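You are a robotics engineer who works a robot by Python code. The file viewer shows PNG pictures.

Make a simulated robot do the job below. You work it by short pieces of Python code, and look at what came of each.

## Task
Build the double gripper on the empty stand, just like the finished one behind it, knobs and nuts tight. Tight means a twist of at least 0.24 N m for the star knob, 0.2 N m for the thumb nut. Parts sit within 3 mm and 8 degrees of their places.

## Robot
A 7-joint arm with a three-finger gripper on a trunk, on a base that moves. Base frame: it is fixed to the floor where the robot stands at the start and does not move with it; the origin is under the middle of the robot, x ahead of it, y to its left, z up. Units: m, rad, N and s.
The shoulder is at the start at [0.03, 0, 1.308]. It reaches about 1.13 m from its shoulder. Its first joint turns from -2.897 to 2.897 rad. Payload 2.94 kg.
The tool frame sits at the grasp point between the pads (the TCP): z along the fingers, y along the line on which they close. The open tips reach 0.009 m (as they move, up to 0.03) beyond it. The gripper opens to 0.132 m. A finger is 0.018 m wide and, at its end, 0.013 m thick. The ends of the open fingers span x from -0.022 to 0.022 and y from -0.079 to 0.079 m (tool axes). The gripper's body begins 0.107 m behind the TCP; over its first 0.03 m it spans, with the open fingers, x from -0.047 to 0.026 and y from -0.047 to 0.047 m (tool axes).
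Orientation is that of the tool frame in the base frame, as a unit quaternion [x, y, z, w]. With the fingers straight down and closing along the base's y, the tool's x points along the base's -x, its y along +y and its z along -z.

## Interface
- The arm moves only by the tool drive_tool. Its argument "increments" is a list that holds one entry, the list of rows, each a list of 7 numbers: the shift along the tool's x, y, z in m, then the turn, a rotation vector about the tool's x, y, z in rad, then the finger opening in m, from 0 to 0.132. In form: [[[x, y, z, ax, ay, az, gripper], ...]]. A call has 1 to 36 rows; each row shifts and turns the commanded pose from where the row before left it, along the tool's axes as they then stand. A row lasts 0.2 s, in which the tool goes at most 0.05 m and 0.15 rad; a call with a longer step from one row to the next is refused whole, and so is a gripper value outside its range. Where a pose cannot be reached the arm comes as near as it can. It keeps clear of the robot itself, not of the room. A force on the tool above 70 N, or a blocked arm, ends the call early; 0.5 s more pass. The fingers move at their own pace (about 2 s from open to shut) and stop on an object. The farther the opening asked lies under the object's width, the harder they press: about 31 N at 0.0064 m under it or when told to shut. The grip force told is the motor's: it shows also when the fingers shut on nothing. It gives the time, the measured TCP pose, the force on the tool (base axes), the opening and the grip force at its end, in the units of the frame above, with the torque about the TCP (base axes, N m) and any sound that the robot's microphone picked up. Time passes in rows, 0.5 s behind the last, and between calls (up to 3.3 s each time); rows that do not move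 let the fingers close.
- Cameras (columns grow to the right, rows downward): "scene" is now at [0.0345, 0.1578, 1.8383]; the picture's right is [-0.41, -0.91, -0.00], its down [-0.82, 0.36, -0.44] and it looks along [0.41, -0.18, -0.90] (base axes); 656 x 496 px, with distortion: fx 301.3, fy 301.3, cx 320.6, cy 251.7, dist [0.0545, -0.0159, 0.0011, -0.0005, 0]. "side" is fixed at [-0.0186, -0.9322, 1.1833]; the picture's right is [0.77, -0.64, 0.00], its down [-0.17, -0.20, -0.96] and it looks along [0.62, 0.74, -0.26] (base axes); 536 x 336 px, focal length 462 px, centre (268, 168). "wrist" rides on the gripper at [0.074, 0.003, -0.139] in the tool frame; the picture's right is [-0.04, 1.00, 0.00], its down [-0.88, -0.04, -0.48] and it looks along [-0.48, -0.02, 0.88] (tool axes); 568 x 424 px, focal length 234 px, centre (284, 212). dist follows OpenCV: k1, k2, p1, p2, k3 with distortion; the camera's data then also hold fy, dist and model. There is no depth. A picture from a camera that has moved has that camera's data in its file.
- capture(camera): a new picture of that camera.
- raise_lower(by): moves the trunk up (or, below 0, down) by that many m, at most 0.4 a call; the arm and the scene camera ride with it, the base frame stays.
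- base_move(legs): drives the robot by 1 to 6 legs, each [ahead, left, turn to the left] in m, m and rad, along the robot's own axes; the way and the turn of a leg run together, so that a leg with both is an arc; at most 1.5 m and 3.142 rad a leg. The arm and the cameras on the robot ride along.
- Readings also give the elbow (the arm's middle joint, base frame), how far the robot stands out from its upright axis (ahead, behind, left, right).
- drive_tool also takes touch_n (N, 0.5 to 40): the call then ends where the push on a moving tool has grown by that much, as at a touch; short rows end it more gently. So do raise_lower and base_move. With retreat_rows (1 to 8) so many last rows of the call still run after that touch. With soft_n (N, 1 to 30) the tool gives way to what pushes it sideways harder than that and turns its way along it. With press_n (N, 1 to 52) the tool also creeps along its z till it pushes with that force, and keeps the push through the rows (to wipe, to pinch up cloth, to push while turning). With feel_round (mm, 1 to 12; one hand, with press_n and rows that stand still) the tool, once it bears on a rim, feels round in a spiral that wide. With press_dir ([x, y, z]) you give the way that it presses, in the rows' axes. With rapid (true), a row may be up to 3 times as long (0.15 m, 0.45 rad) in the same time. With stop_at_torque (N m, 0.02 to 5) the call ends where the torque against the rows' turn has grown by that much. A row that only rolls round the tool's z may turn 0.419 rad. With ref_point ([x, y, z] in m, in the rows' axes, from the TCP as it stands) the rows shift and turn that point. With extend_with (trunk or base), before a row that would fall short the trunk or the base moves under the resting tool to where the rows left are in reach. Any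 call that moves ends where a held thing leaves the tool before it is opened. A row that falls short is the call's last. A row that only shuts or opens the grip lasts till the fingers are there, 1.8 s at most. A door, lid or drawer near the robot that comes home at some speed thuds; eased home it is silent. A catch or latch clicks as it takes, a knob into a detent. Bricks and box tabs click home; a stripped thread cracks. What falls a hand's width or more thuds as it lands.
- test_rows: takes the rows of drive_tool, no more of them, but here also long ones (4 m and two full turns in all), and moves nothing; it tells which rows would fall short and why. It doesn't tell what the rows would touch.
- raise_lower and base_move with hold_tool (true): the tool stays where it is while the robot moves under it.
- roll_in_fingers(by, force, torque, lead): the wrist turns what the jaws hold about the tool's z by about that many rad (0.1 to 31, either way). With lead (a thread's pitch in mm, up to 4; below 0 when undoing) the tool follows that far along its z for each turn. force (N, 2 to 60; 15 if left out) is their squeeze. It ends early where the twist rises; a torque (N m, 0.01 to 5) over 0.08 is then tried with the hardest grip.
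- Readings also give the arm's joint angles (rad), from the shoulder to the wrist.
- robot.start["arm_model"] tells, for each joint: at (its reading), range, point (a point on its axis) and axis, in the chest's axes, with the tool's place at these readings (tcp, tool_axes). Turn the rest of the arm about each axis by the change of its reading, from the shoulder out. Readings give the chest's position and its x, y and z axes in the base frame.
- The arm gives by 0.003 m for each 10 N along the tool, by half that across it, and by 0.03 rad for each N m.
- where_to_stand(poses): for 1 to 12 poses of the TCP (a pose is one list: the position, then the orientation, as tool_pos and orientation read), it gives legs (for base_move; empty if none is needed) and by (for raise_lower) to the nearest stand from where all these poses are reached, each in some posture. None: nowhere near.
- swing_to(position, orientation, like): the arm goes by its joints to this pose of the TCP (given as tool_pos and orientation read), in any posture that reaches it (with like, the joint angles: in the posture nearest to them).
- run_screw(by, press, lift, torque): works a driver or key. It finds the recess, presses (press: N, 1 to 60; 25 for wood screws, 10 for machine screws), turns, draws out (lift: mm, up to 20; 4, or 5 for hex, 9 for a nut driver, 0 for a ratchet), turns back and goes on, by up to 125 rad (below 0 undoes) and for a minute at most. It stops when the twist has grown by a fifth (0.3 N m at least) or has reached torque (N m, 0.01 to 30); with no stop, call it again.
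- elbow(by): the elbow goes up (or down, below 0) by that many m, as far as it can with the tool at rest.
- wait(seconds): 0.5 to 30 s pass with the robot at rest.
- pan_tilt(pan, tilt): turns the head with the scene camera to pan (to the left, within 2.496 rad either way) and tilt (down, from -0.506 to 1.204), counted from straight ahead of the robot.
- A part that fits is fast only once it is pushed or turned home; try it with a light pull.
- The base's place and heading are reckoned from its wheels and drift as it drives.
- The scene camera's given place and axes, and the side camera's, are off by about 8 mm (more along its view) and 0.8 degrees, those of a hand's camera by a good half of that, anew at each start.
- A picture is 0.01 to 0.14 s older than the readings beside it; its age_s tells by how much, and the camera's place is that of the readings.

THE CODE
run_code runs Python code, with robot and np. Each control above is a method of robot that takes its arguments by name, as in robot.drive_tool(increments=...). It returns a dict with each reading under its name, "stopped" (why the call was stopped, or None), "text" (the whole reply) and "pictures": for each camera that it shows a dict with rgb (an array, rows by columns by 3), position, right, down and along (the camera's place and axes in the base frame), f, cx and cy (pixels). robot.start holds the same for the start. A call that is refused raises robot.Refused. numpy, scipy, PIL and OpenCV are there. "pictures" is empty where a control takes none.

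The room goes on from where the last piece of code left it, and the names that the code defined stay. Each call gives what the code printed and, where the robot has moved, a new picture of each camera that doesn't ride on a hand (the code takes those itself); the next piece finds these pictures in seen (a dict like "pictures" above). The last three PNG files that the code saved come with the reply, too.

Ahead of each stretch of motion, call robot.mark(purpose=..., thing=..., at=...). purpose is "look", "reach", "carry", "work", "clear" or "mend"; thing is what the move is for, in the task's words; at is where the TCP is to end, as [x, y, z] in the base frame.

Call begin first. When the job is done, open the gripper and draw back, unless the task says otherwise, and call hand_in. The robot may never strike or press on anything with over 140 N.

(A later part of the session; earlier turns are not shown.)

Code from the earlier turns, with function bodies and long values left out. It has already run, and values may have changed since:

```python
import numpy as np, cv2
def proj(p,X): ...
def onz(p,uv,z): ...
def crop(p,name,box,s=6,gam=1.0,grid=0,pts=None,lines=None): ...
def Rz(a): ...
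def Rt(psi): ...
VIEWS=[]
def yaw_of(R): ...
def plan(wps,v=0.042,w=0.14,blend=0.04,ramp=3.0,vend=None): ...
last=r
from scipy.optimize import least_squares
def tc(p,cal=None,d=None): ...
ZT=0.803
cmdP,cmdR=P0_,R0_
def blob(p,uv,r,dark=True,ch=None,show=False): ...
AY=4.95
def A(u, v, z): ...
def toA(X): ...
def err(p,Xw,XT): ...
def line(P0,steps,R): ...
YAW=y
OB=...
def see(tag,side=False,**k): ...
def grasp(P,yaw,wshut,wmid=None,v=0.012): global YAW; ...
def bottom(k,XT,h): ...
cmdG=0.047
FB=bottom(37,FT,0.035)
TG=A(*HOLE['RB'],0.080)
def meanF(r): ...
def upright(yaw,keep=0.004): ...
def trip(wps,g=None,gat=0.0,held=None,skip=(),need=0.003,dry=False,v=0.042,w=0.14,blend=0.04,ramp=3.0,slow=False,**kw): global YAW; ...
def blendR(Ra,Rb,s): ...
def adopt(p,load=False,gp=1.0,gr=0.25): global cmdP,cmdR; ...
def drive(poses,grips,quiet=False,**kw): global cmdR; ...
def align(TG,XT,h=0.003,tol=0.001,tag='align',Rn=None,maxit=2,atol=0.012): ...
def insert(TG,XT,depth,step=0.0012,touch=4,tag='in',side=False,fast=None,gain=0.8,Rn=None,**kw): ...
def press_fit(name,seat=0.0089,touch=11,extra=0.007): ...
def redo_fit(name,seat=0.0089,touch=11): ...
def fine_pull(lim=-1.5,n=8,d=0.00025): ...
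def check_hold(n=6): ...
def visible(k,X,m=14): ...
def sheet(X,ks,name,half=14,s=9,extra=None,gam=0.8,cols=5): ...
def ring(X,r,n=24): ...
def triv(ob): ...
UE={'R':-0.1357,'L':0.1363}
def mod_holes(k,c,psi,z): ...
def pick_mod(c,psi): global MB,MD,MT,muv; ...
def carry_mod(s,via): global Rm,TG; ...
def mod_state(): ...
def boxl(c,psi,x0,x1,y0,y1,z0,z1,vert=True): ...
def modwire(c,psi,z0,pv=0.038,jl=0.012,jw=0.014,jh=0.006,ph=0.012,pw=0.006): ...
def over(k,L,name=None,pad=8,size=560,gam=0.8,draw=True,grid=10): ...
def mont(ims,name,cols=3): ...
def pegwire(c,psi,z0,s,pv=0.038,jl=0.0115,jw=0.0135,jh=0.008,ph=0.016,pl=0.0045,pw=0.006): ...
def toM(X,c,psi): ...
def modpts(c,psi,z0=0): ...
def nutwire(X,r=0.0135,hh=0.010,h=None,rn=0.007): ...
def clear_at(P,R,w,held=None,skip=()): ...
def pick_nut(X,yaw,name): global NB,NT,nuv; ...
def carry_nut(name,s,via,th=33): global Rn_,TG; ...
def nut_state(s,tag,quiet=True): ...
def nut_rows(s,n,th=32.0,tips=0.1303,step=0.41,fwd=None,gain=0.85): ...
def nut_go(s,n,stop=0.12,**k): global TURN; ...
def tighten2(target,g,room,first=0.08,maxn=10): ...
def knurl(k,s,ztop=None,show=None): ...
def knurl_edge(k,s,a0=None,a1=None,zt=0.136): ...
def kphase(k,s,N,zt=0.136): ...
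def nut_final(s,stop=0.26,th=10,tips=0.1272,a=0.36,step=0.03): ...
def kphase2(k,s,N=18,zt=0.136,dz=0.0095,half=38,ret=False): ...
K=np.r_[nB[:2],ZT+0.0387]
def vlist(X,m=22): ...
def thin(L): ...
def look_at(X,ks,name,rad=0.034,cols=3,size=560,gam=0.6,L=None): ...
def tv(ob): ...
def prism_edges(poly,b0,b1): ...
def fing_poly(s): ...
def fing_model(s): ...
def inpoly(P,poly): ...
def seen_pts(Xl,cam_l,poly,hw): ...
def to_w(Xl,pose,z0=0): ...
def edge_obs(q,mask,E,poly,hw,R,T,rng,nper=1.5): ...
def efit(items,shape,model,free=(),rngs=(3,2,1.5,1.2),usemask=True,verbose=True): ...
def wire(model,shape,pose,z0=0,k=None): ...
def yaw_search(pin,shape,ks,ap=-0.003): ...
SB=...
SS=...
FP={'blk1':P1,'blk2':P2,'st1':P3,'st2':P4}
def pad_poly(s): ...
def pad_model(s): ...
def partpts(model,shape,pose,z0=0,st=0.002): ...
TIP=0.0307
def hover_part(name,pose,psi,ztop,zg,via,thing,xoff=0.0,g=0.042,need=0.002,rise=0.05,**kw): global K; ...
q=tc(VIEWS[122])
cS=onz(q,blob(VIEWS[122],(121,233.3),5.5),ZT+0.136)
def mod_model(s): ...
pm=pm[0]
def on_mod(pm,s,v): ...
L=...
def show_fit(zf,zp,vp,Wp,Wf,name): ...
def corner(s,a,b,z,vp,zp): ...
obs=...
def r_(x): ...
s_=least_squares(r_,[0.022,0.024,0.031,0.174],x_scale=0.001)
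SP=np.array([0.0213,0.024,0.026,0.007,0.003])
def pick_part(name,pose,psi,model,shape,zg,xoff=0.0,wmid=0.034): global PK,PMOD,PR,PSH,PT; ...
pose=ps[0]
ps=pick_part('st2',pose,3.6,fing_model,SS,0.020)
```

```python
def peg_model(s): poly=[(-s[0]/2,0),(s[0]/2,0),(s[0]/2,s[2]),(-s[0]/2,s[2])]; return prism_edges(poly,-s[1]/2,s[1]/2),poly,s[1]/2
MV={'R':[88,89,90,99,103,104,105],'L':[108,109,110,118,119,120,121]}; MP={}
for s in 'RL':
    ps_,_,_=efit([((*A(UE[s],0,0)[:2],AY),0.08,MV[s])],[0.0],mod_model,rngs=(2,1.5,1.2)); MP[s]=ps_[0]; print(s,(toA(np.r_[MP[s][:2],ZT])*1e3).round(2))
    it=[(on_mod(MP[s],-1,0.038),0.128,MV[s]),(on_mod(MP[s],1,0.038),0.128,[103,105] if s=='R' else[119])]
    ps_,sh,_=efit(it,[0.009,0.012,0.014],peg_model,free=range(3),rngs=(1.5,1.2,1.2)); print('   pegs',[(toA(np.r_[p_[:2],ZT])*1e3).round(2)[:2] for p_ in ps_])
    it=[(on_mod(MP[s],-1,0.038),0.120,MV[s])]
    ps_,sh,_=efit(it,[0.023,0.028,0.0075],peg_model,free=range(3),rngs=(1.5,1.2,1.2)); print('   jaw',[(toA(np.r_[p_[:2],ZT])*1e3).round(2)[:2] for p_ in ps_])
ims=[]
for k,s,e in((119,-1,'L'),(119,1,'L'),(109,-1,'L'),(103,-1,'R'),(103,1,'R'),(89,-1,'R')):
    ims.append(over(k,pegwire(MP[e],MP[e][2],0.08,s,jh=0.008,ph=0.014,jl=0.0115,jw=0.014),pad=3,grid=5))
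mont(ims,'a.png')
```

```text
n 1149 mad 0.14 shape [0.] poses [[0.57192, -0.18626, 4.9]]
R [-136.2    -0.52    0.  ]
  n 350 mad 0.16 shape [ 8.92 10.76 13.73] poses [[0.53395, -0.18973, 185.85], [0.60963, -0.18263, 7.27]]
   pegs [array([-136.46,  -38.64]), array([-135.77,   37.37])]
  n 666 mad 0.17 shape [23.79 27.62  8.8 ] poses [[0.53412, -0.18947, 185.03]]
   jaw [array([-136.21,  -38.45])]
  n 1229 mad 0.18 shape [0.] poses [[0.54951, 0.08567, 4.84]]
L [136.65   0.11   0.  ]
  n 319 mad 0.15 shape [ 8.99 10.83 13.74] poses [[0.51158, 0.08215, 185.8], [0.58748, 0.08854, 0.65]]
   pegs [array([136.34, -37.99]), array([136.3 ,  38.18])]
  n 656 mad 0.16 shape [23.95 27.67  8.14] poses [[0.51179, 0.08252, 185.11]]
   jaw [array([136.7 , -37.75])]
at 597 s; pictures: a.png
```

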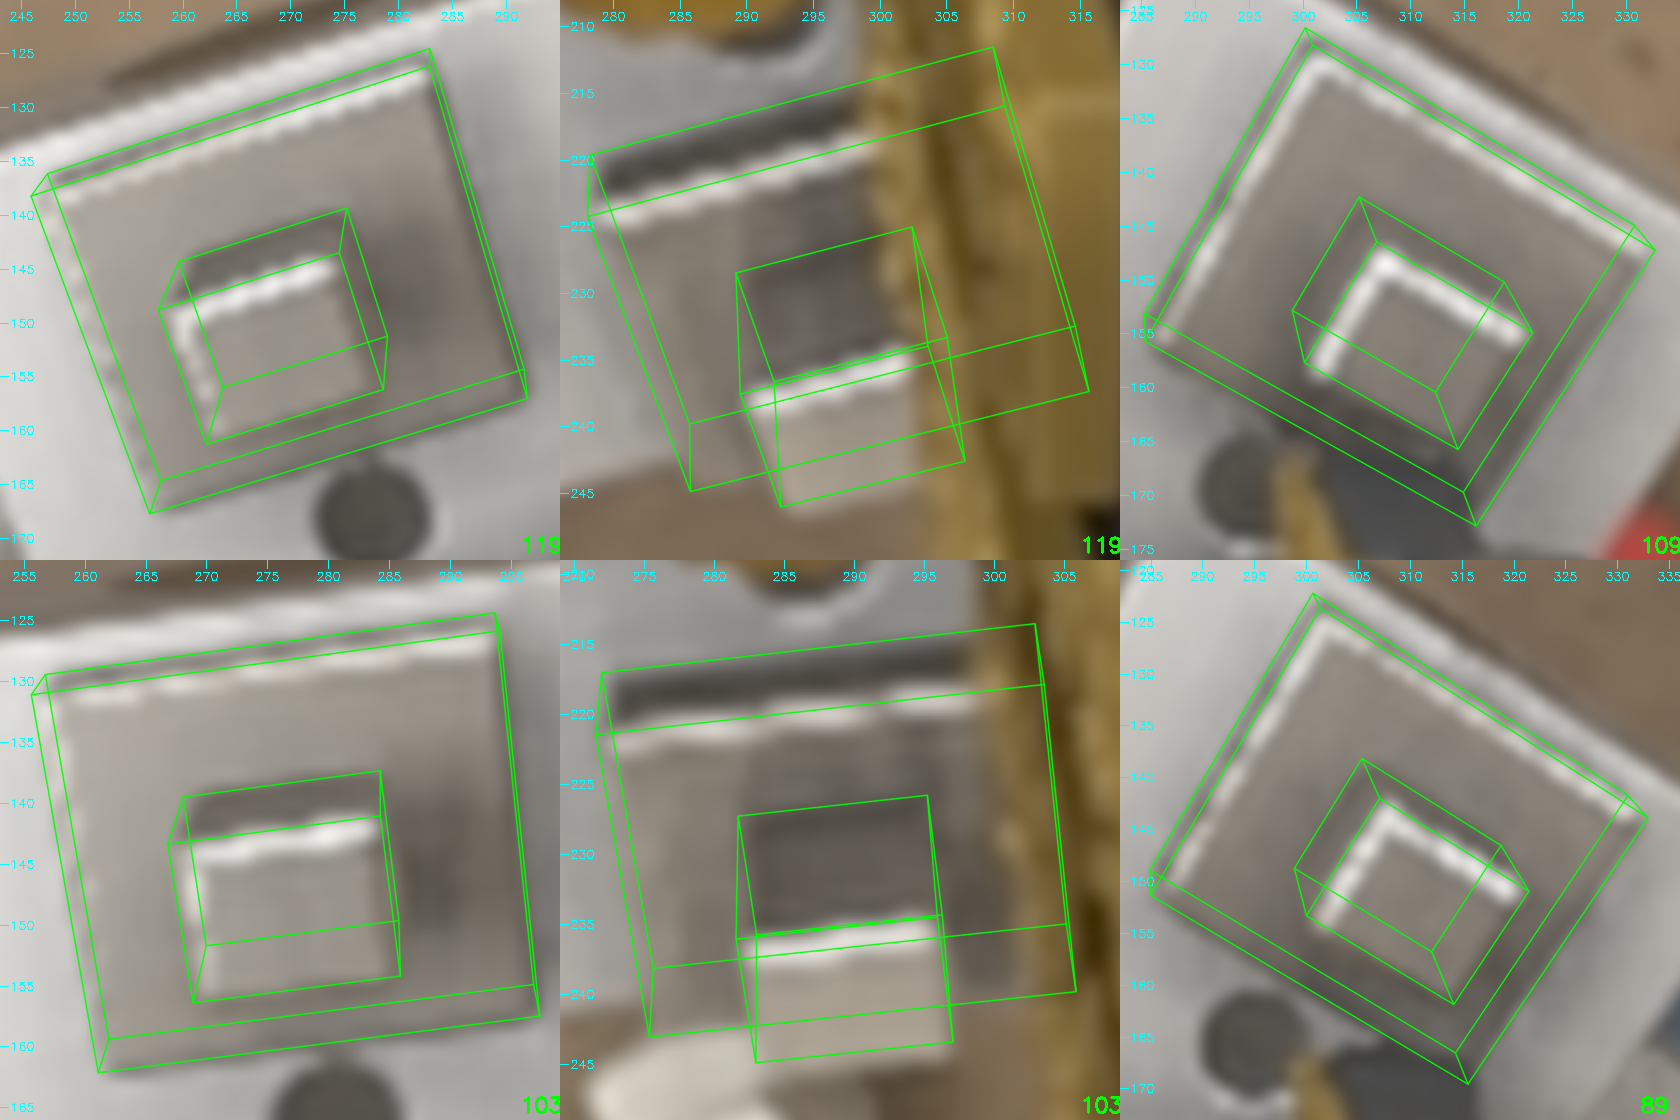

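```python
def square_in_hand(y=-0.00025):
    """a part clamped by its flat sides: only its pitch about the closing line is free"""
    global PT,PR
    a=PR[:,0].copy(); a[1]=0; a/=np.linalg.norm(a); b=np.array([0,np.sign(PR[1,1]),0.]); PR=np.c_[a,b,np.cross(a,b)]; PT=np.array([PT[0],(PT[1]+y)/2,PT[2]])
def held_check(k=None,img=True):
    k=len(VIEWS)-1 if k is None else k
    q=tc(VIEWS[k]); B=q['P']+q['R']@PT; R=q['R']@PR; yaw=np.degrees(np.arctan2(R[1,0],R[0,0]))
    # compare with the picture taken at the grip: same fit, both as if the hand were where it was then
    v=dict(VIEWS[PK]); v['f32']=VIEWS[k]['f32']; v['rgb']=VIEWS[k]['rgb']; VIEWS.append(v)
    q0=tc(VIEWS[PK]); B0=q0['P']+q0['R']@PT; R0=q0['R']@PR; p0=(B0[0],B0[1],np.degrees(np.arctan2(R0[1,0],R0[0,0])))
    try: a=efit([(p0,0,[PK])],PSH,PMOD,rngs=(1.5,1.2),usemask=False,verbose=False)[0][0]; b=efit([(p0,0,[len(VIEWS)-1])],PSH,PMOD,rngs=(2,1.5,1.2),usemask=False,verbose=False)[0][0]
    finally: VIEWS.pop()
    d=q0['R'].T@np.r_[(b-a)[:2],0]
    print('  slip in hand mm',(d[:2]*1e3).round(2),'yaw %.2f'%(b-a)[2],'| part yaw %.2f'%((yaw-AY+90)%180-90),'tilt',R[:2,2].round(4),'bottom',(toA(B)*1e3).round(2))
    if img:
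        E=PMOD(PSH)[0]; mont([over(k,[e@R.T+B for e in E],pad=22,size=620,draw=dd) for dd in(False,True)],'a.png',2)
    return d
def carry_part(name,pose,ztop,seat,via,thing,lift=0.05,h=0.005,skip=(),need=0.003,**kw):
    global TG,RG,FB
    adopt(VIEWS[-1],True,gp=0.6); OB.pop(name,None); FB=PT
    TG=np.r_[pose[:2],ZT+ztop]; RG=Rz(np.radians(pose[2]))@PR.T; T=TG+[0,0,h]-RG@PT
    E=PMOD(PSH)[0].reshape(-1,3)@PR.T+PT; HB=(tuple(E.min(0)),tuple(E.max(0)))
    robot.mark(purpose='carry',thing=thing,at=(T-[0,0,h+seat]).tolist())
    r=trip([(cmdP+[0,0,lift],cmdR)]+via+[(T+[0,0,0.04],RG),(T,RG)],held=HB,blend=0.035,v=0.038,slow=True,ramp=4.0,skip=skip,need=need,**kw)
    if r is None: return
    p=see(name+' pre'); err(p,TG,PT); held_check()
for s in 'RL': OB['mod%son'%s]=modpts(MP[s],MP[s][2],0.08)
square_in_hand()
carry_part('st2',on_mod(MP['L'],1,0.038),0.142,0.014,[([0.72,0.085,1.025],4.2)],'steel finger',lift=0.06)
```

```text
rows 20 clear [('modLon', 4.9, 19), ('sample', 13.4, 0), ('nutLon', 17.8, 19), ('sampleL', 20.0, 0), ('fLB', 58.5, 19)]
t 601.2 pos [0.5844 0.0863 0.9962] yaw 4.70 tilt [-0.0078 -0.0043] F [0.6, 0.4, -2.0] T [0.0, 0.01, 0.01] w 0.0241 gf 30.8 stop None
   cmd-meas mm [1.7 2.7 0. ] rot [ 0.004  -0.0034  0.0024] j [-0.436, 0.377, 0.66, 1.534, 0.0, 0.574, 0.351] chest [0.0548, -0.1442, 1.3067]
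   > joints allow a turn about the tool's z of: [2.618, -3.316]
view 124 st2 pre cam in tool [ 0.0724  0.0036 -0.1391] [-0.3839 -0.4002  1.5764]
  loc 124 refs [85, 84, 20, 119, 12] n 2353 d [-0.65  1.19  0.29  0.53  0.5  -0.58] mad 0.07 sd [0.02 0.02 0.01 0.06 0.09 0.03]
  true [0.5856 0.0884 0.9968] yaw 4.71 tilt [-0.006 -0.003] | cmd-true mm [ 0.55  0.55 -0.52] mrad [ 2.6 -1.6  2.2]
  part - target mm [-0.63 -0.69  5.52]
  slip in hand mm [-0.08 -0.01] yaw 0.27 | part yaw -0.13 tilt [0.0016 0.0026] bottom [136.02  37.42 147.52]
at 601 s; pictures: scene, side, a.png
```

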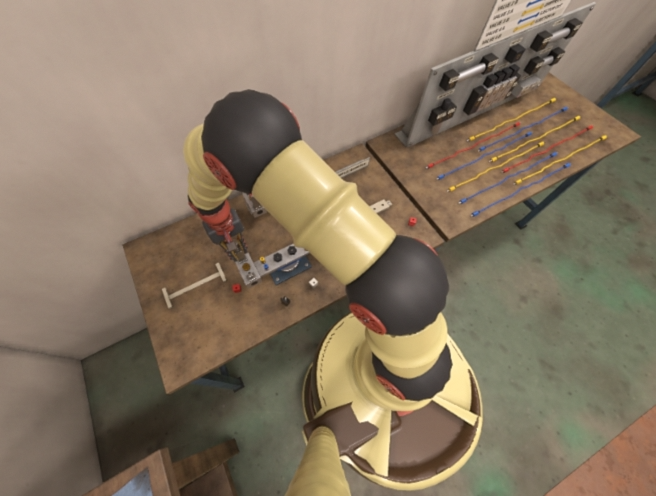

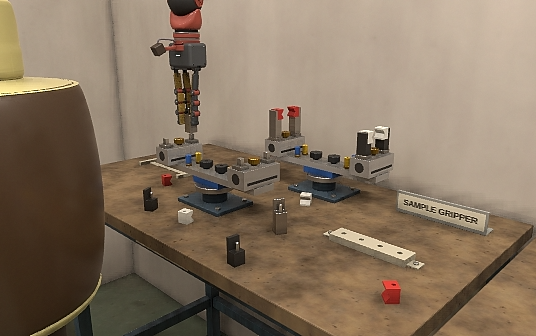

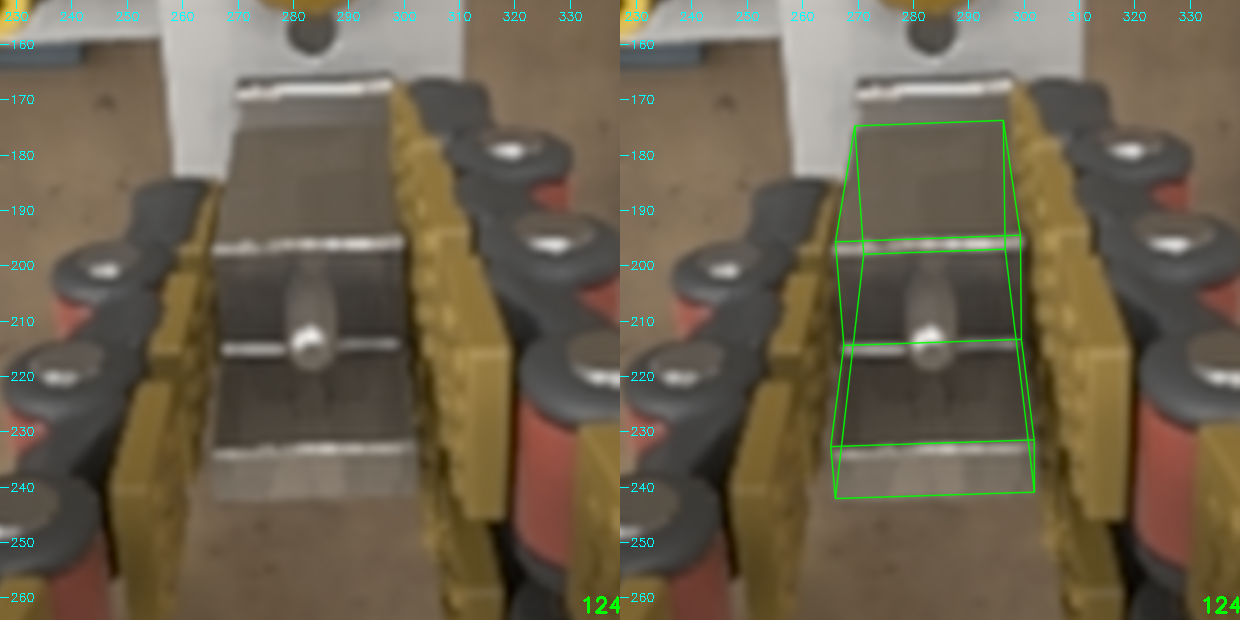

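```python
robot.mark(purpose='work',thing='steel finger',at=(TG-[0,0,0.014]-cmdR@PT).tolist())
p,e=insert(TG,PT,0.014+0.006,touch=11,tag='st2 in',gain=0.7,soft_n=1.5); held_check(); print(last['text'])
```

```text
t 606.0 pos [0.587  0.0874 0.9766] yaw 4.82 tilt [-0.0098 -0.0044] F [-2.1, -1.3, 0.7] T [0.01, 0.04, 0.0] w 0.0241 gf 31.1 stop stopped in row 22: the force on the tool changed by as much as was asked; the commanded pose now lies on the row's line, as far along as the tool got
   cmd-meas mm [-1.   1.5 -5.8] rot [ 0.0034 -0.005  -0.0002] j [-0.436, 0.414, 0.668, 1.513, 0.0, 0.55, 0.353] chest [0.0544, -0.1442, 1.3066]
   > joints allow a turn about the tool's z of: [2.618, -3.316]
   > stopped in row 22: the force on the tool changed by as much as was asked; the commanded pose now lies on the row's line, as far along as the tool got
view 125 st2 in cam in tool [ 0.0747  0.0042 -0.1395] [-0.3841 -0.4015  1.5772]
  loc 125 refs [85, 124, 84, 20, 119] n 2934 d [-0.08  0.76  0.09  0.27  1.1  -1.46] mad 0.06 sd [0.02 0.02 0.01 0.05 0.08 0.02]
  true [0.5866 0.0893 0.9774] yaw 4.71 tilt [-0.0077 -0.0037] | cmd-true mm [ 0.4  -1.91 -0.8 ] mrad [ 2.  -1.8  1.6]
  part - target mm [  0.31   0.16 -13.85]
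  slip in hand mm [-0.09 -0.06] yaw 0.52 | part yaw -0.13 tilt [0.0032 0.0033] bottom [136.78  38.43 128.15]
t: 606.0
tool_pos: [0.587, 0.0874, 0.9766]
orientation: [-0.042, 0.999, -0.002, -0.005]
wrist_force: [-2.1, -1.3, 0.7]
wrist_torque: [0.01, 0.04, 0.0]
gripper_width: 0.0241
gripper_force: 31.1
joint angles: [-0.436, 0.414, 0.668, 1.513, 0.0, 0.55, 0.353]
elbow: [0.3589, -0.0207, 1.5804]
joints allow a turn about the tool's z of: [2.618, -3.316]
trunk travel left (down, up): [-0.371, 0.169]
robot x, y, heading: [0.05, -0.1489, -0.002]
stands out: [0.605, 0.287, 0.298, 0.27]
chest position: [0.0544, -0.1442, 1.3066]
chest axes: [[1.0, -0.0007, -0.0045], [0.0006, 1.0, -0.0029], [0.0045, 0.0029, 1.0]]
head pan, tilt: [-0.419, 1.107]
stopped in row 22: the force on the tool changed by as much as was asked; the commanded pose now lies on the row's line, as far along as the tool got
at 606 s; pictures: scene, side, a.png
```

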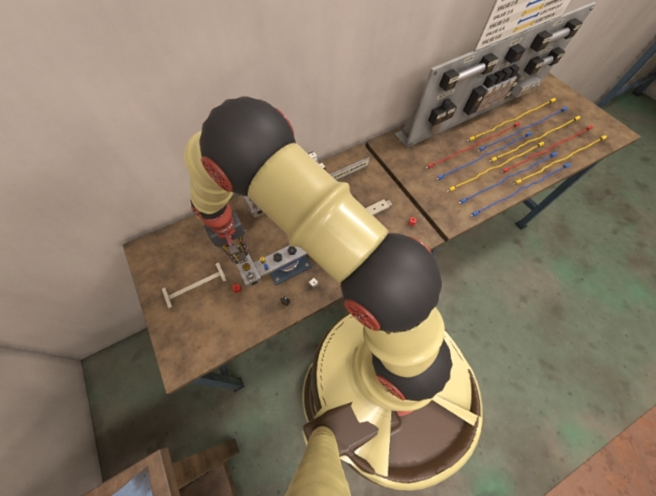

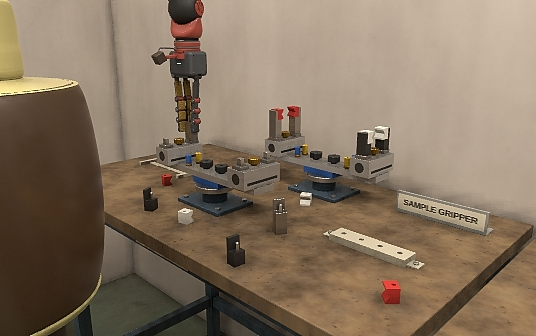

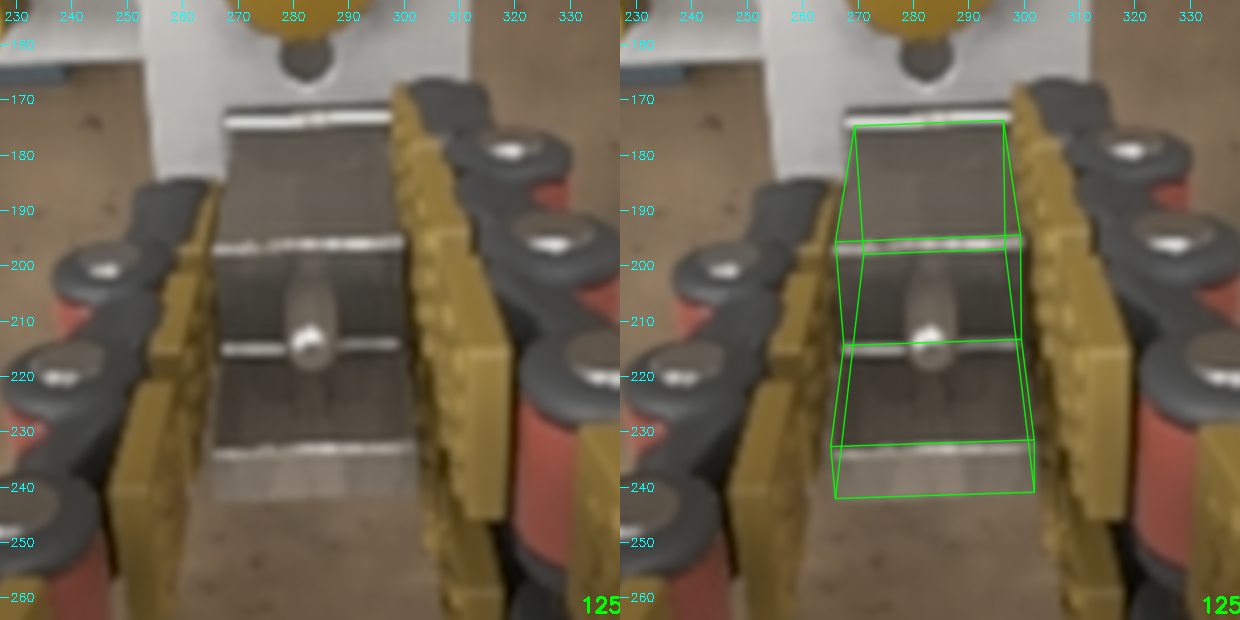

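```python
adopt(VIEWS[-1],True)
r=drive(line(cmdP,[-0.0008]*12,cmdR),cmdG,touch_n=19,soft_n=1.5)
p=see('st2 pressed'); err(p,TG,PT); held_check(); print([l for l in last['text'].split('\n') if 'heard' in l or 'sound' in l])
```

```text
t 608.9 pos [0.5871 0.0876 0.9765] yaw 4.82 tilt [-0.0098 -0.0044] F [-3.5, -1.4, 0.8] T [0.01, 0.08, -0.03] w 0.0241 gf 30.6 stop stopped in row 12: the force on the tool changed by as much as was asked; the commanded pose now lies on the row's line, as far along as the tool got
   cmd-meas mm [-0.2  1.9 -8.9] rot [ 0.0021 -0.0038 -0.0006] j [-0.436, 0.415, 0.668, 1.511, 0.002, 0.553, 0.349] chest [0.0534, -0.1457, 1.3069]
   > joints allow a turn about the tool's z of: [2.618, -3.316]
   > stopped in row 12: the force on the tool changed by as much as was asked; the commanded pose now lies on the row's line, as far along as the tool got
view 126 st2 pressed cam in tool [ 0.074   0.0039 -0.1397] [-0.381  -0.3972  1.5772]
  loc 126 refs [125, 85, 124, 84, 20] n 3285 d [-0.08  0.82  0.29 -0.27 -1.23 -1.95] mad 0.06 sd [0.02 0.01 0.01 0.05 0.07 0.02]
  true [0.5867 0.0895 0.9773] yaw 4.73 tilt [-0.0101 -0.004 ] | cmd-true mm [ 0.36 -1.86 -0.85] mrad [ 1.3 -3.3  1. ]
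  part - target mm [  0.32   0.3  -13.91]
  slip in hand mm [-0.08 -0.1 ] yaw 0.47 | part yaw -0.11 tilt [0.0056 0.0036] bottom [136.92  38.45 128.09]
[]
at 609 s; pictures: scene, side, a.png
```

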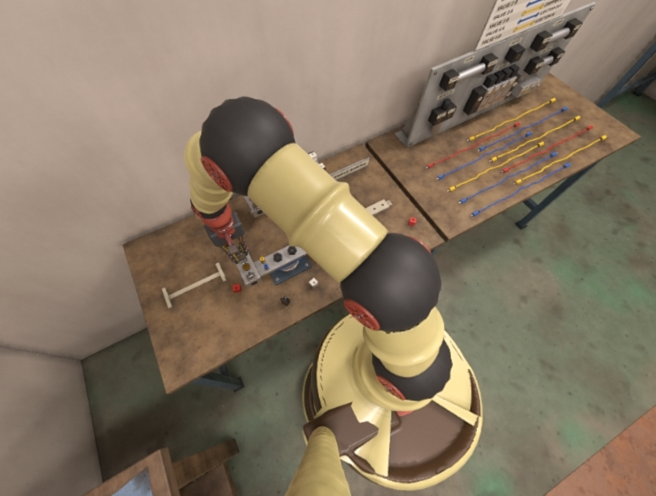

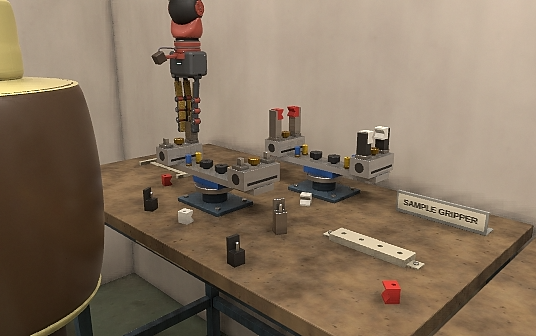

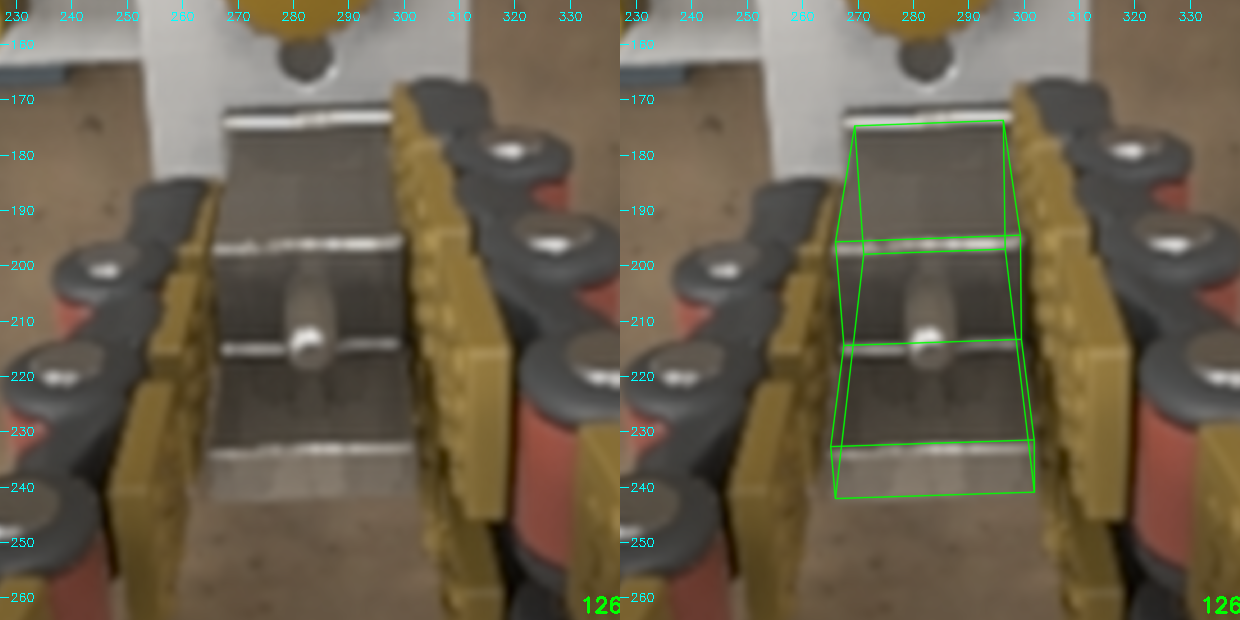

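```python
adopt(VIEWS[-1],True); tot=0
for i in range(4):
    s=0.0007; tot+=s
    r=drive(line(cmdP,[s,0,0],cmdR),cmdG,quiet=True); F=meanF(r)
    import io,contextlib
    with contextlib.redirect_stdout(io.StringIO()): p=see('st2 pull')
    z=(tc(p)['P']+tc(p)['R']@PT)[2]-ZT; print('pull %.1f'%(tot*1e3),F,'bottom %.2f'%(z*1e3))
    if F[2]<-3.2 or z>0.1288: break
```

```text
pull 0.7 [-1.41  1.55 -2.77] bottom 128.30
pull 1.4 [-1.7   2.14 -3.12] bottom 128.41
pull 2.1 [-1.52  3.07 -2.92] bottom 129.83
at 611 s; pictures: scene, side
```

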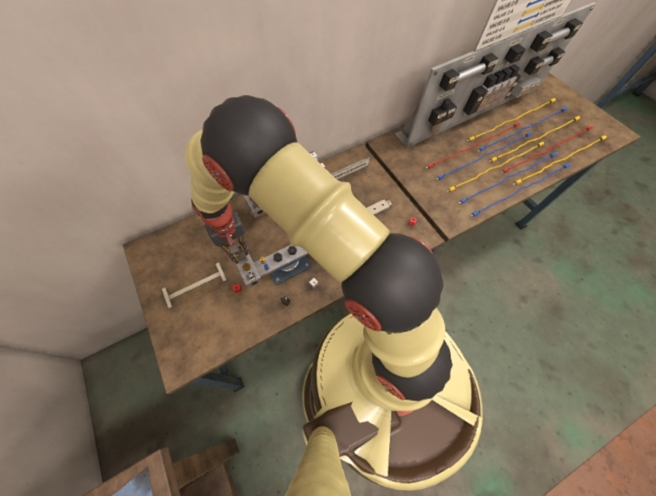

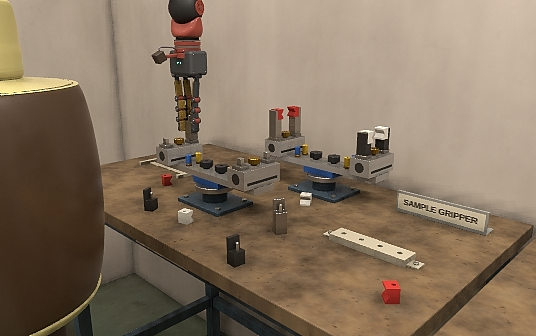

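```python
adopt(VIEWS[-1],True)
r=drive(line(cmdP+[0,0.0002,0],[-0.0012]*14,cmdR),cmdG,touch_n=28,soft_n=1.5)
p=see('st2 pressed2'); err(p,TG,PT); held_check(); print([l for l in last['text'].split('\n') if 'heard' in l or 'sound' in l])
```

```text
t 614.3 pos [0.5846 0.0865 0.9762] yaw 4.82 tilt [0.0037 0.0062] F [-3.5, 3.1, 25.3] T [0.12, 0.05, -0.03] w 0.0241 gf 30.5 stop None
   cmd-meas mm [  2.3   2.2 -13.1] rot [-0.009   0.0103 -0.0009] j [-0.431, 0.417, 0.674, 1.511, 0.01, 0.532, 0.339] chest [0.0514, -0.1456, 1.3076]
   > joints allow a turn about the tool's z of: [2.618, -3.316]
view 130 st2 pressed2 cam in tool [ 0.0719  0.0046 -0.1386] [-0.381  -0.3995  1.5779]
  loc 130 refs [125, 126, 127, 129, 128] n 4402 d [-0.06  0.59  0.18 -0.13  0.85 -0.9 ] mad 0.05 sd [0.01 0.01 0.01 0.04 0.06 0.02]
  true [0.5865 0.0888 0.976 ] yaw 4.72 tilt [0.0029 0.0057] | cmd-true mm [-1.85 -2.27  0.22] mrad [-6.7  7.4  0.9]
  part - target mm [  0.7    0.1  -15.26]
  slip in hand mm [-0.79 -0.23] yaw 0.96 | part yaw -0.12 tilt [-0.0074 -0.0061] bottom [136.69  38.81 126.74]
[]
at 614 s; pictures: scene, side, a.png
```

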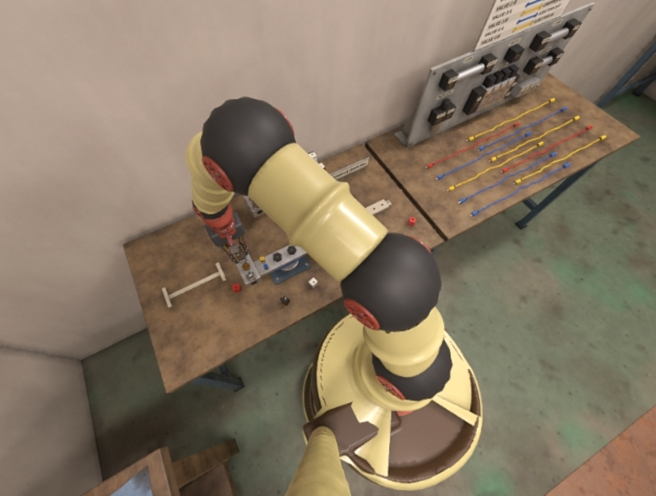

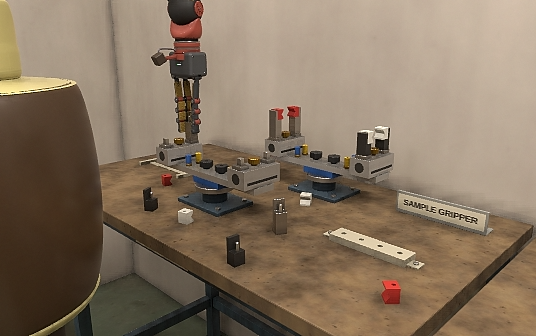

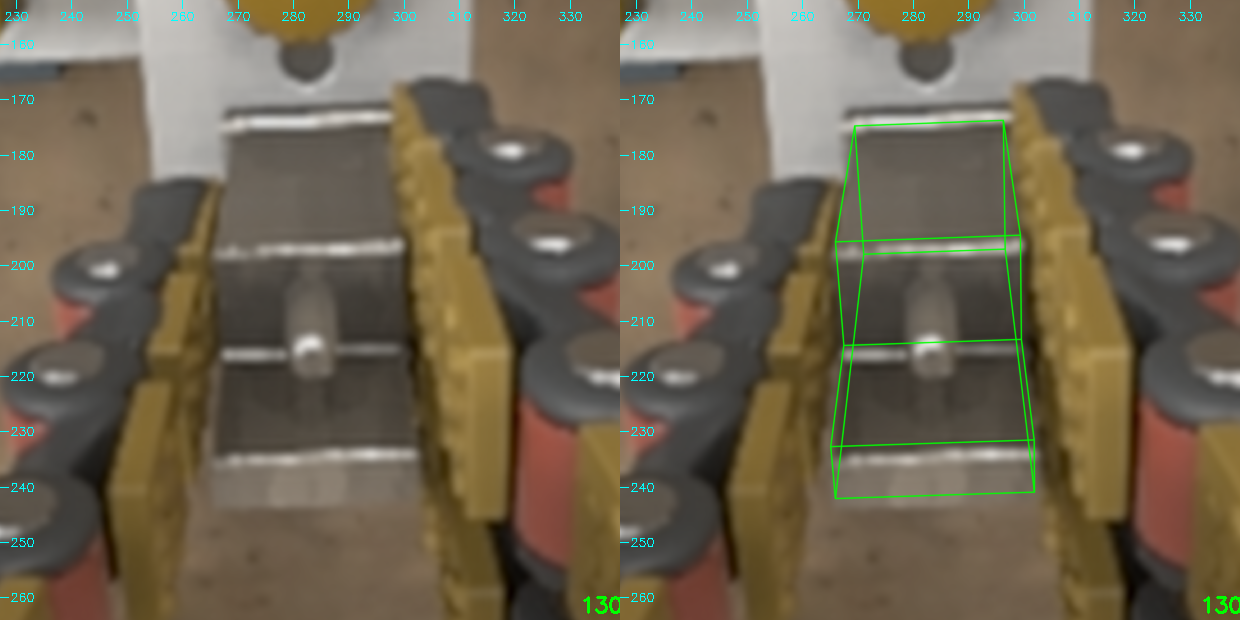

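```python
robot.mark(purpose='clear',thing='steel finger',at=(cmdP+[0,0,0.08]).tolist())
r=drive(line(cmdP,[0.004,0.004,0.003,0,0],cmdR),cmdG); print(meanF(r))
p=see('st2 unloaded'); err(p,TG,PT)
```

```text
t 615.4 pos [0.5845 0.0864 0.9761] yaw 4.82 tilt [0.0036 0.0102] F [2.7, 9.3, 1.0] T [0.26, -0.12, 0.02] w 0.0241 gf 31.0 stop None
   cmd-meas mm [ 0.1  0.1 11.1] rot [-0.0112  0.0081 -0.0007] j [-0.429, 0.401, 0.677, 1.525, 0.016, 0.524, 0.332] chest [0.0543, -0.1427, 1.3075]
   > mean force: [1.99, 9.12, 0.86]
   > joints allow a turn about the tool's z of: [2.618, -3.316]
[1.99 9.12 0.86]
view 131 st2 unloaded cam in tool [ 0.0724  0.0058 -0.1392] [-0.3797 -0.3996  1.5768]
  loc 131 refs [130, 125, 127, 128, 129] n 4403 d [ 0.63 -0.53 -0.47 -0.5  -0.1  -0.79] mad 0.05 sd [0.01 0.01 0.01 0.04 0.06 0.02]
  true [0.5864 0.0886 0.9758] yaw 4.78 tilt [0.0031 0.0081] | cmd-true mm [-1.84 -2.1  11.41] mrad [-9.1  7.6 -0.1]
  part - target mm [  0.69   0.06 -15.45]
at 615 s; pictures: scene, side
```

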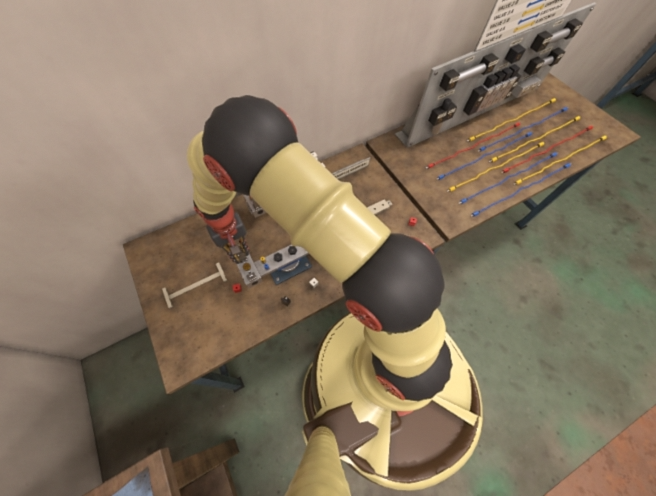

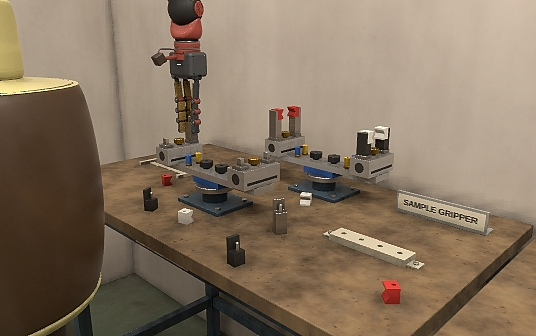

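```python
adopt(VIEWS[-1],True,gr=1.0)
r=drive([(cmdP,cmdR)],0.040)
p=see('st2 released'); k=len(VIEWS)-1; adopt(p,gr=1.0)
POS={}
ps,_,_=efit([(on_mod(MP['L'],1,0.038),0.128,[k])],SS,fing_model,rngs=(2,1.5,1.2)); POS['LB']=ps[0]; print(toA(np.r_[ps[0][:2],ZT])*1e3)
OB['fingLB']=partpts(fing_model,SS,POS['LB'],0.128)
over(k,wire(fing_model,SS,ps[0],0.128),'a.png',size=700,pad=22)
hover_part('blk1',FP['blk1'],-57.45,0.050,0.006,[([0.47,0.03,1.02],-40)],'black finger',rise=0.085,dry=True)
```

```text
t 617.3 pos [0.5865 0.087  0.9766] yaw 4.81 tilt [-0.0004  0.01  ] F [-0.1, -0.4, 1.0] T [-0.01, -0.04, -0.03] w 0.0405 gf 0.1 stop None
   cmd-meas mm [-0.5  0.2 -1.1] rot [-0.0097  0.0001 -0.0012] j [-0.431, 0.403, 0.677, 1.524, 0.019, 0.527, 0.33] chest [0.0546, -0.1462, 1.3066]
   > mean force: [0.06, -0.08, -0.91]
   > joints allow a turn about the tool's z of: [2.618, -3.316]
view 132 st2 released cam in tool [ 0.0747  0.0045 -0.1379] [-0.3842 -0.4001  1.5785]
  loc 132 refs [85, 130, 127, 131, 125] n 4101 d [ 0.11  0.21  0.93 -0.72  0.12  0.29] mad 0.05 sd [0.01 0.01 0.01 0.04 0.06 0.02]
  true [0.5861 0.0887 0.9766] yaw 4.76 tilt [0.0017 0.0108] | cmd-true mm [-0.03 -1.54 -1.12] mrad [-10.5   2.2  -0.3]
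  n 162 mad 0.31 shape [22.01 23.26  7.19 45.05 69.48] poses [[0.58777, 0.08931, 4.9]]
[137.05131452  38.52927503   0.        ]
  rows 15 clear [('fingLB', 7.7, 0), ('blk1', 11.4, 14), ('modLon', 15.1, 0), ('nutLon', 18.0, 0), ('fLB', 47.6, 0)]
at 617 s; pictures: scene, side, a.png
```

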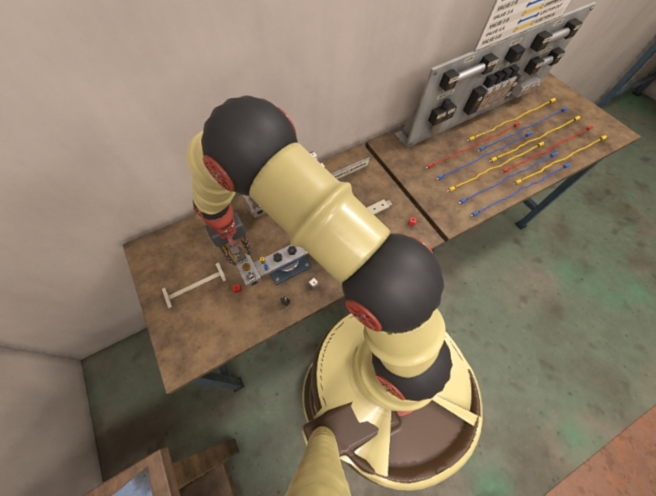

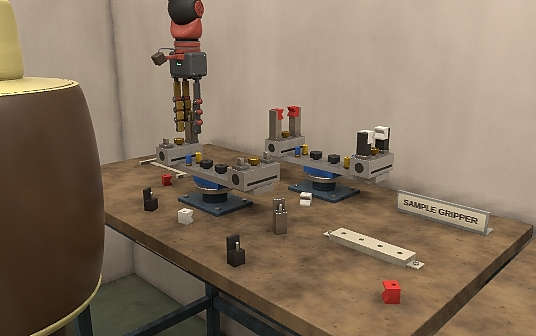

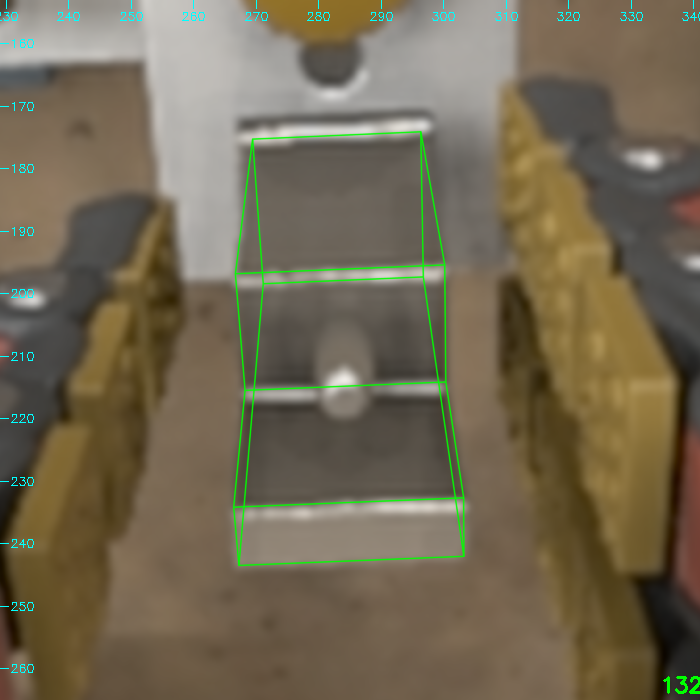

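```python
k=hover_part('blk1',FP['blk1'],-57.45,0.050,0.006,[([0.47,0.03,1.02],-40)],'black finger',rise=0.085)
ps,_,_=efit([(FP['blk1'],0,[k])],SB,fing_model); print((ps[0]-FP['blk1'])*[1e3,1e3,1]); pose=ps[0]
over(k,wire(fing_model,SB,pose),'a.png',size=700,pad=22)
```

```text
rows 15 clear [('fingLB', 7.7, 0), ('blk1', 11.4, 14), ('modLon', 15.1, 0), ('nutLon', 18.0, 0), ('fLB', 47.6, 0)]
t 620.7 pos [0.4199 0.0035 0.8843] yaw -57.49 tilt [-0.0094 -0.0131] F [0.4, 0.5, 0.8] T [0.02, -0.03, -0.01] w 0.0413 gf 0.1 stop None
   cmd-meas mm [5.3 4.5 1.6] rot [ 0.0131 -0.0094  0.0006] j [-0.426, 0.274, 0.949, 1.805, -0.068, 0.124, 1.496] chest [0.053, -0.1451, 1.3062]
   > joints allow a turn about the tool's z of: [1.396, -6.283]
view 133 over blk1 cam in tool [ 0.0741  0.0045 -0.1384] [-0.3831 -0.3999  1.5782]
  loc 133 refs [12, 27, 11, 114, 34] n 783 d [-1.07  0.72  0.13 -1.26  0.77 -0.46] mad 0.11 sd [0.02 0.03 0.04 0.19 0.11 0.09]
  true [0.4202 0.0049 0.8839] yaw -57.57 tilt [-0.0087 -0.0152] | cmd-true mm [5.   3.04 1.92] mrad [15.2 -8.7  2. ]
  n 90 mad 0.18 shape [21.48 23.42  6.54 25.9  49.57] poses [[0.4254, 0.00811, 122.67]]
[0.19125238 0.13596473 0.12583193]
at 621 s; pictures: scene, side, a.png
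```

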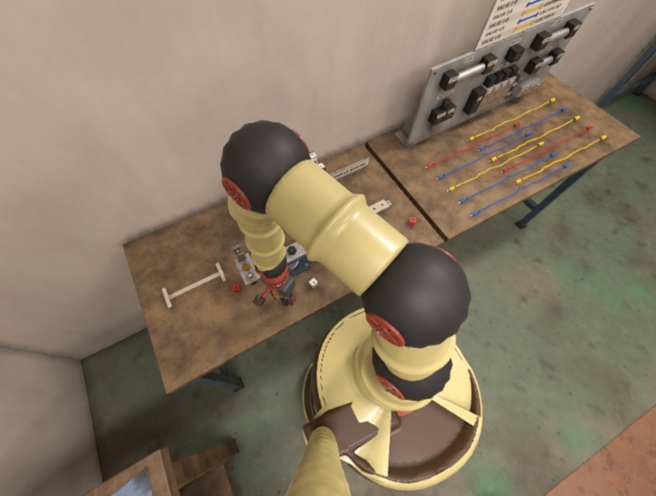

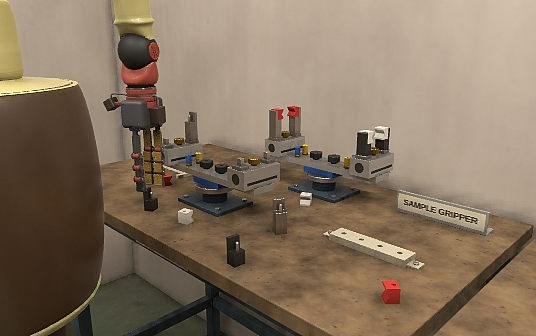

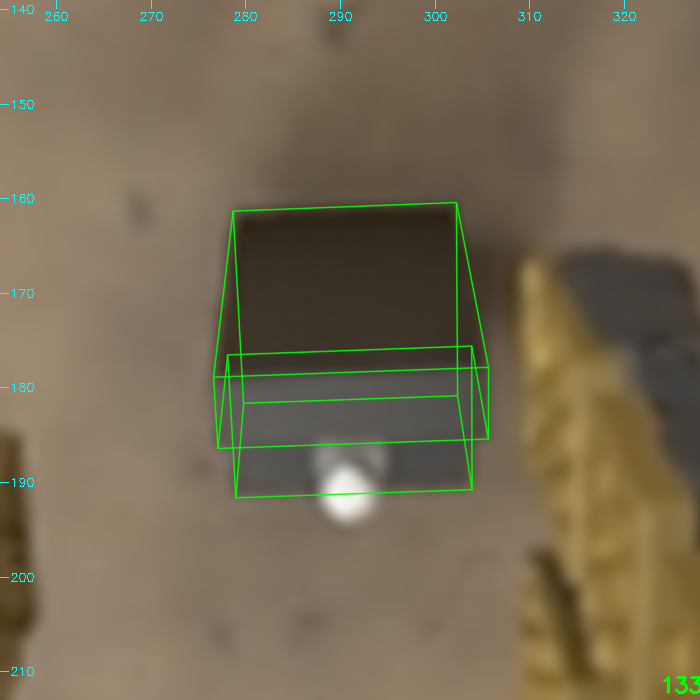

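```python
def mid_down(name,pose,psi,zg,xoff=0.0,gp=0.4,left=0.016):
    global YAW
    adopt(VIEWS[-1],gp=gp,gr=0.1); R=upright(psi,0.002); P=np.r_[pose[:2],ZT+zg+TIP]-R@[xoff,0,0]
    a,y=plan([(np.r_[P[:2],cmdP[2]-0.008],R),(P+[0,0,left],R)],v=0.008,ramp=1.5,blend=0.004); drive(a,cmdG,touch_n=None) if False else drive(a,cmdG); YAW=y
    p=see(name+' mid'); q=tc(p); print('  part in tool',((np.r_[pose[:2],ZT+zg+left]-q['P'])@q['R']*1e3).round(1))
mid_down('blk1',pose,-57.4,0.006)
```

```text
t 622.2 pos [0.423  0.0043 0.8514] yaw -57.49 tilt [-0.0094 -0.0131] F [0.3, 0.3, -0.4] T [-0.04, -0.02, -0.03] w 0.0413 gf 0.0 stop None
   cmd-meas mm [ 2.4  3.8 -0.5] rot [ 0.0115 -0.0086  0.0015] j [-0.422, 0.347, 0.983, 1.737, -0.094, 0.086, 1.518] chest [0.0534, -0.145, 1.3062]
   > joints allow a turn about the tool's z of: [1.396, -6.283]
view 134 blk1 mid cam in tool [ 0.074   0.0039 -0.1396] [-0.383  -0.4011  1.5774]
  loc 134 refs [133, 12, 27, 11, 34] n 631 d [-0.86  0.12 -0.67  0.64 -1.49 -0.24] mad 0.09 sd [0.05 0.03 0.06 0.26 0.78 0.17]
  true [0.423  0.0046 0.8515] yaw -57.53 tilt [-0.0069 -0.0145] | cmd-true mm [ 2.41  3.52 -0.64] mrad [13.  -6.   2.2]
  part in tool [ 1.9  4.4 31.3]
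at 622 s; pictures: scene, side
```

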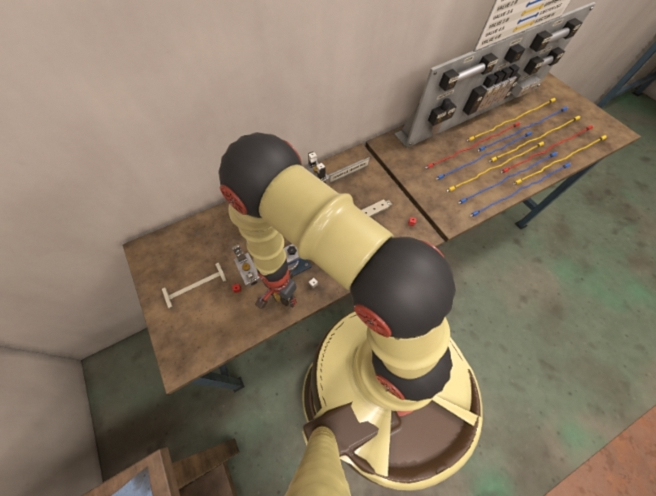

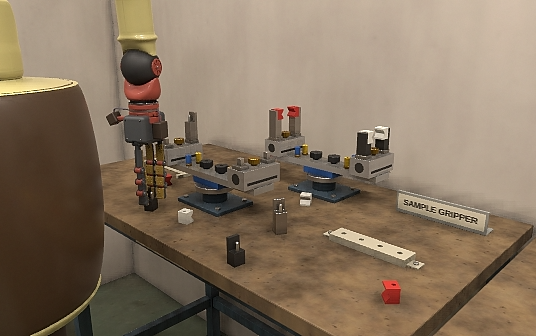

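```python
adopt(VIEWS[-1],gp=0.5,gr=0.85)
ps=pick_part('blk1',pose,-57.4,fing_model,SB,0.006)
```

```text
t 623.9 pos [0.4246 0.0072 0.8355] yaw -57.49 tilt [-0.0064 -0.0033] F [-0.1, 0.4, 0.9] T [-0.02, 0.01, -0.03] w 0.0239 gf 31.3 stop None
   cmd-meas mm [ 0.8  0.9 -0.6] rot [ 0.0015 -0.0055  0.0015] j [-0.424, 0.396, 0.976, 1.721, 0.017, 0.051, 1.41] chest [0.0532, -0.1449, 1.3062]
   > joints allow a turn about the tool's z of: [4.363, -6.283]
view 135 blk1 gripped cam in tool [ 0.0754  0.0014 -0.1392] [-0.3836 -0.3969  1.5788]
  loc 135 refs [134, 133, 27, 33, 12] n 605 d [ 1.47  0.46  0.66 -0.18  0.59 -0.27] mad 0.10 sd [0.04 0.03 0.07 0.51 0.62 0.22]
  true [0.4242 0.0082 0.8363] yaw -57.55 tilt [-0.0044 -0.0019] | cmd-true mm [ 1.17 -0.07 -1.46] mrad [ 0.1 -3.6  2.6]
  n 107 mad 0.17 shape [21.48 23.42  6.54 25.9  49.57] poses [[0.4244, 0.00735, 123.4]]
  moved [-1.   -0.76  0.73] in hand [-0.82 -0.12 38.16] yaw in hand 0.95
at 624 s; pictures: scene, side, a.png
```

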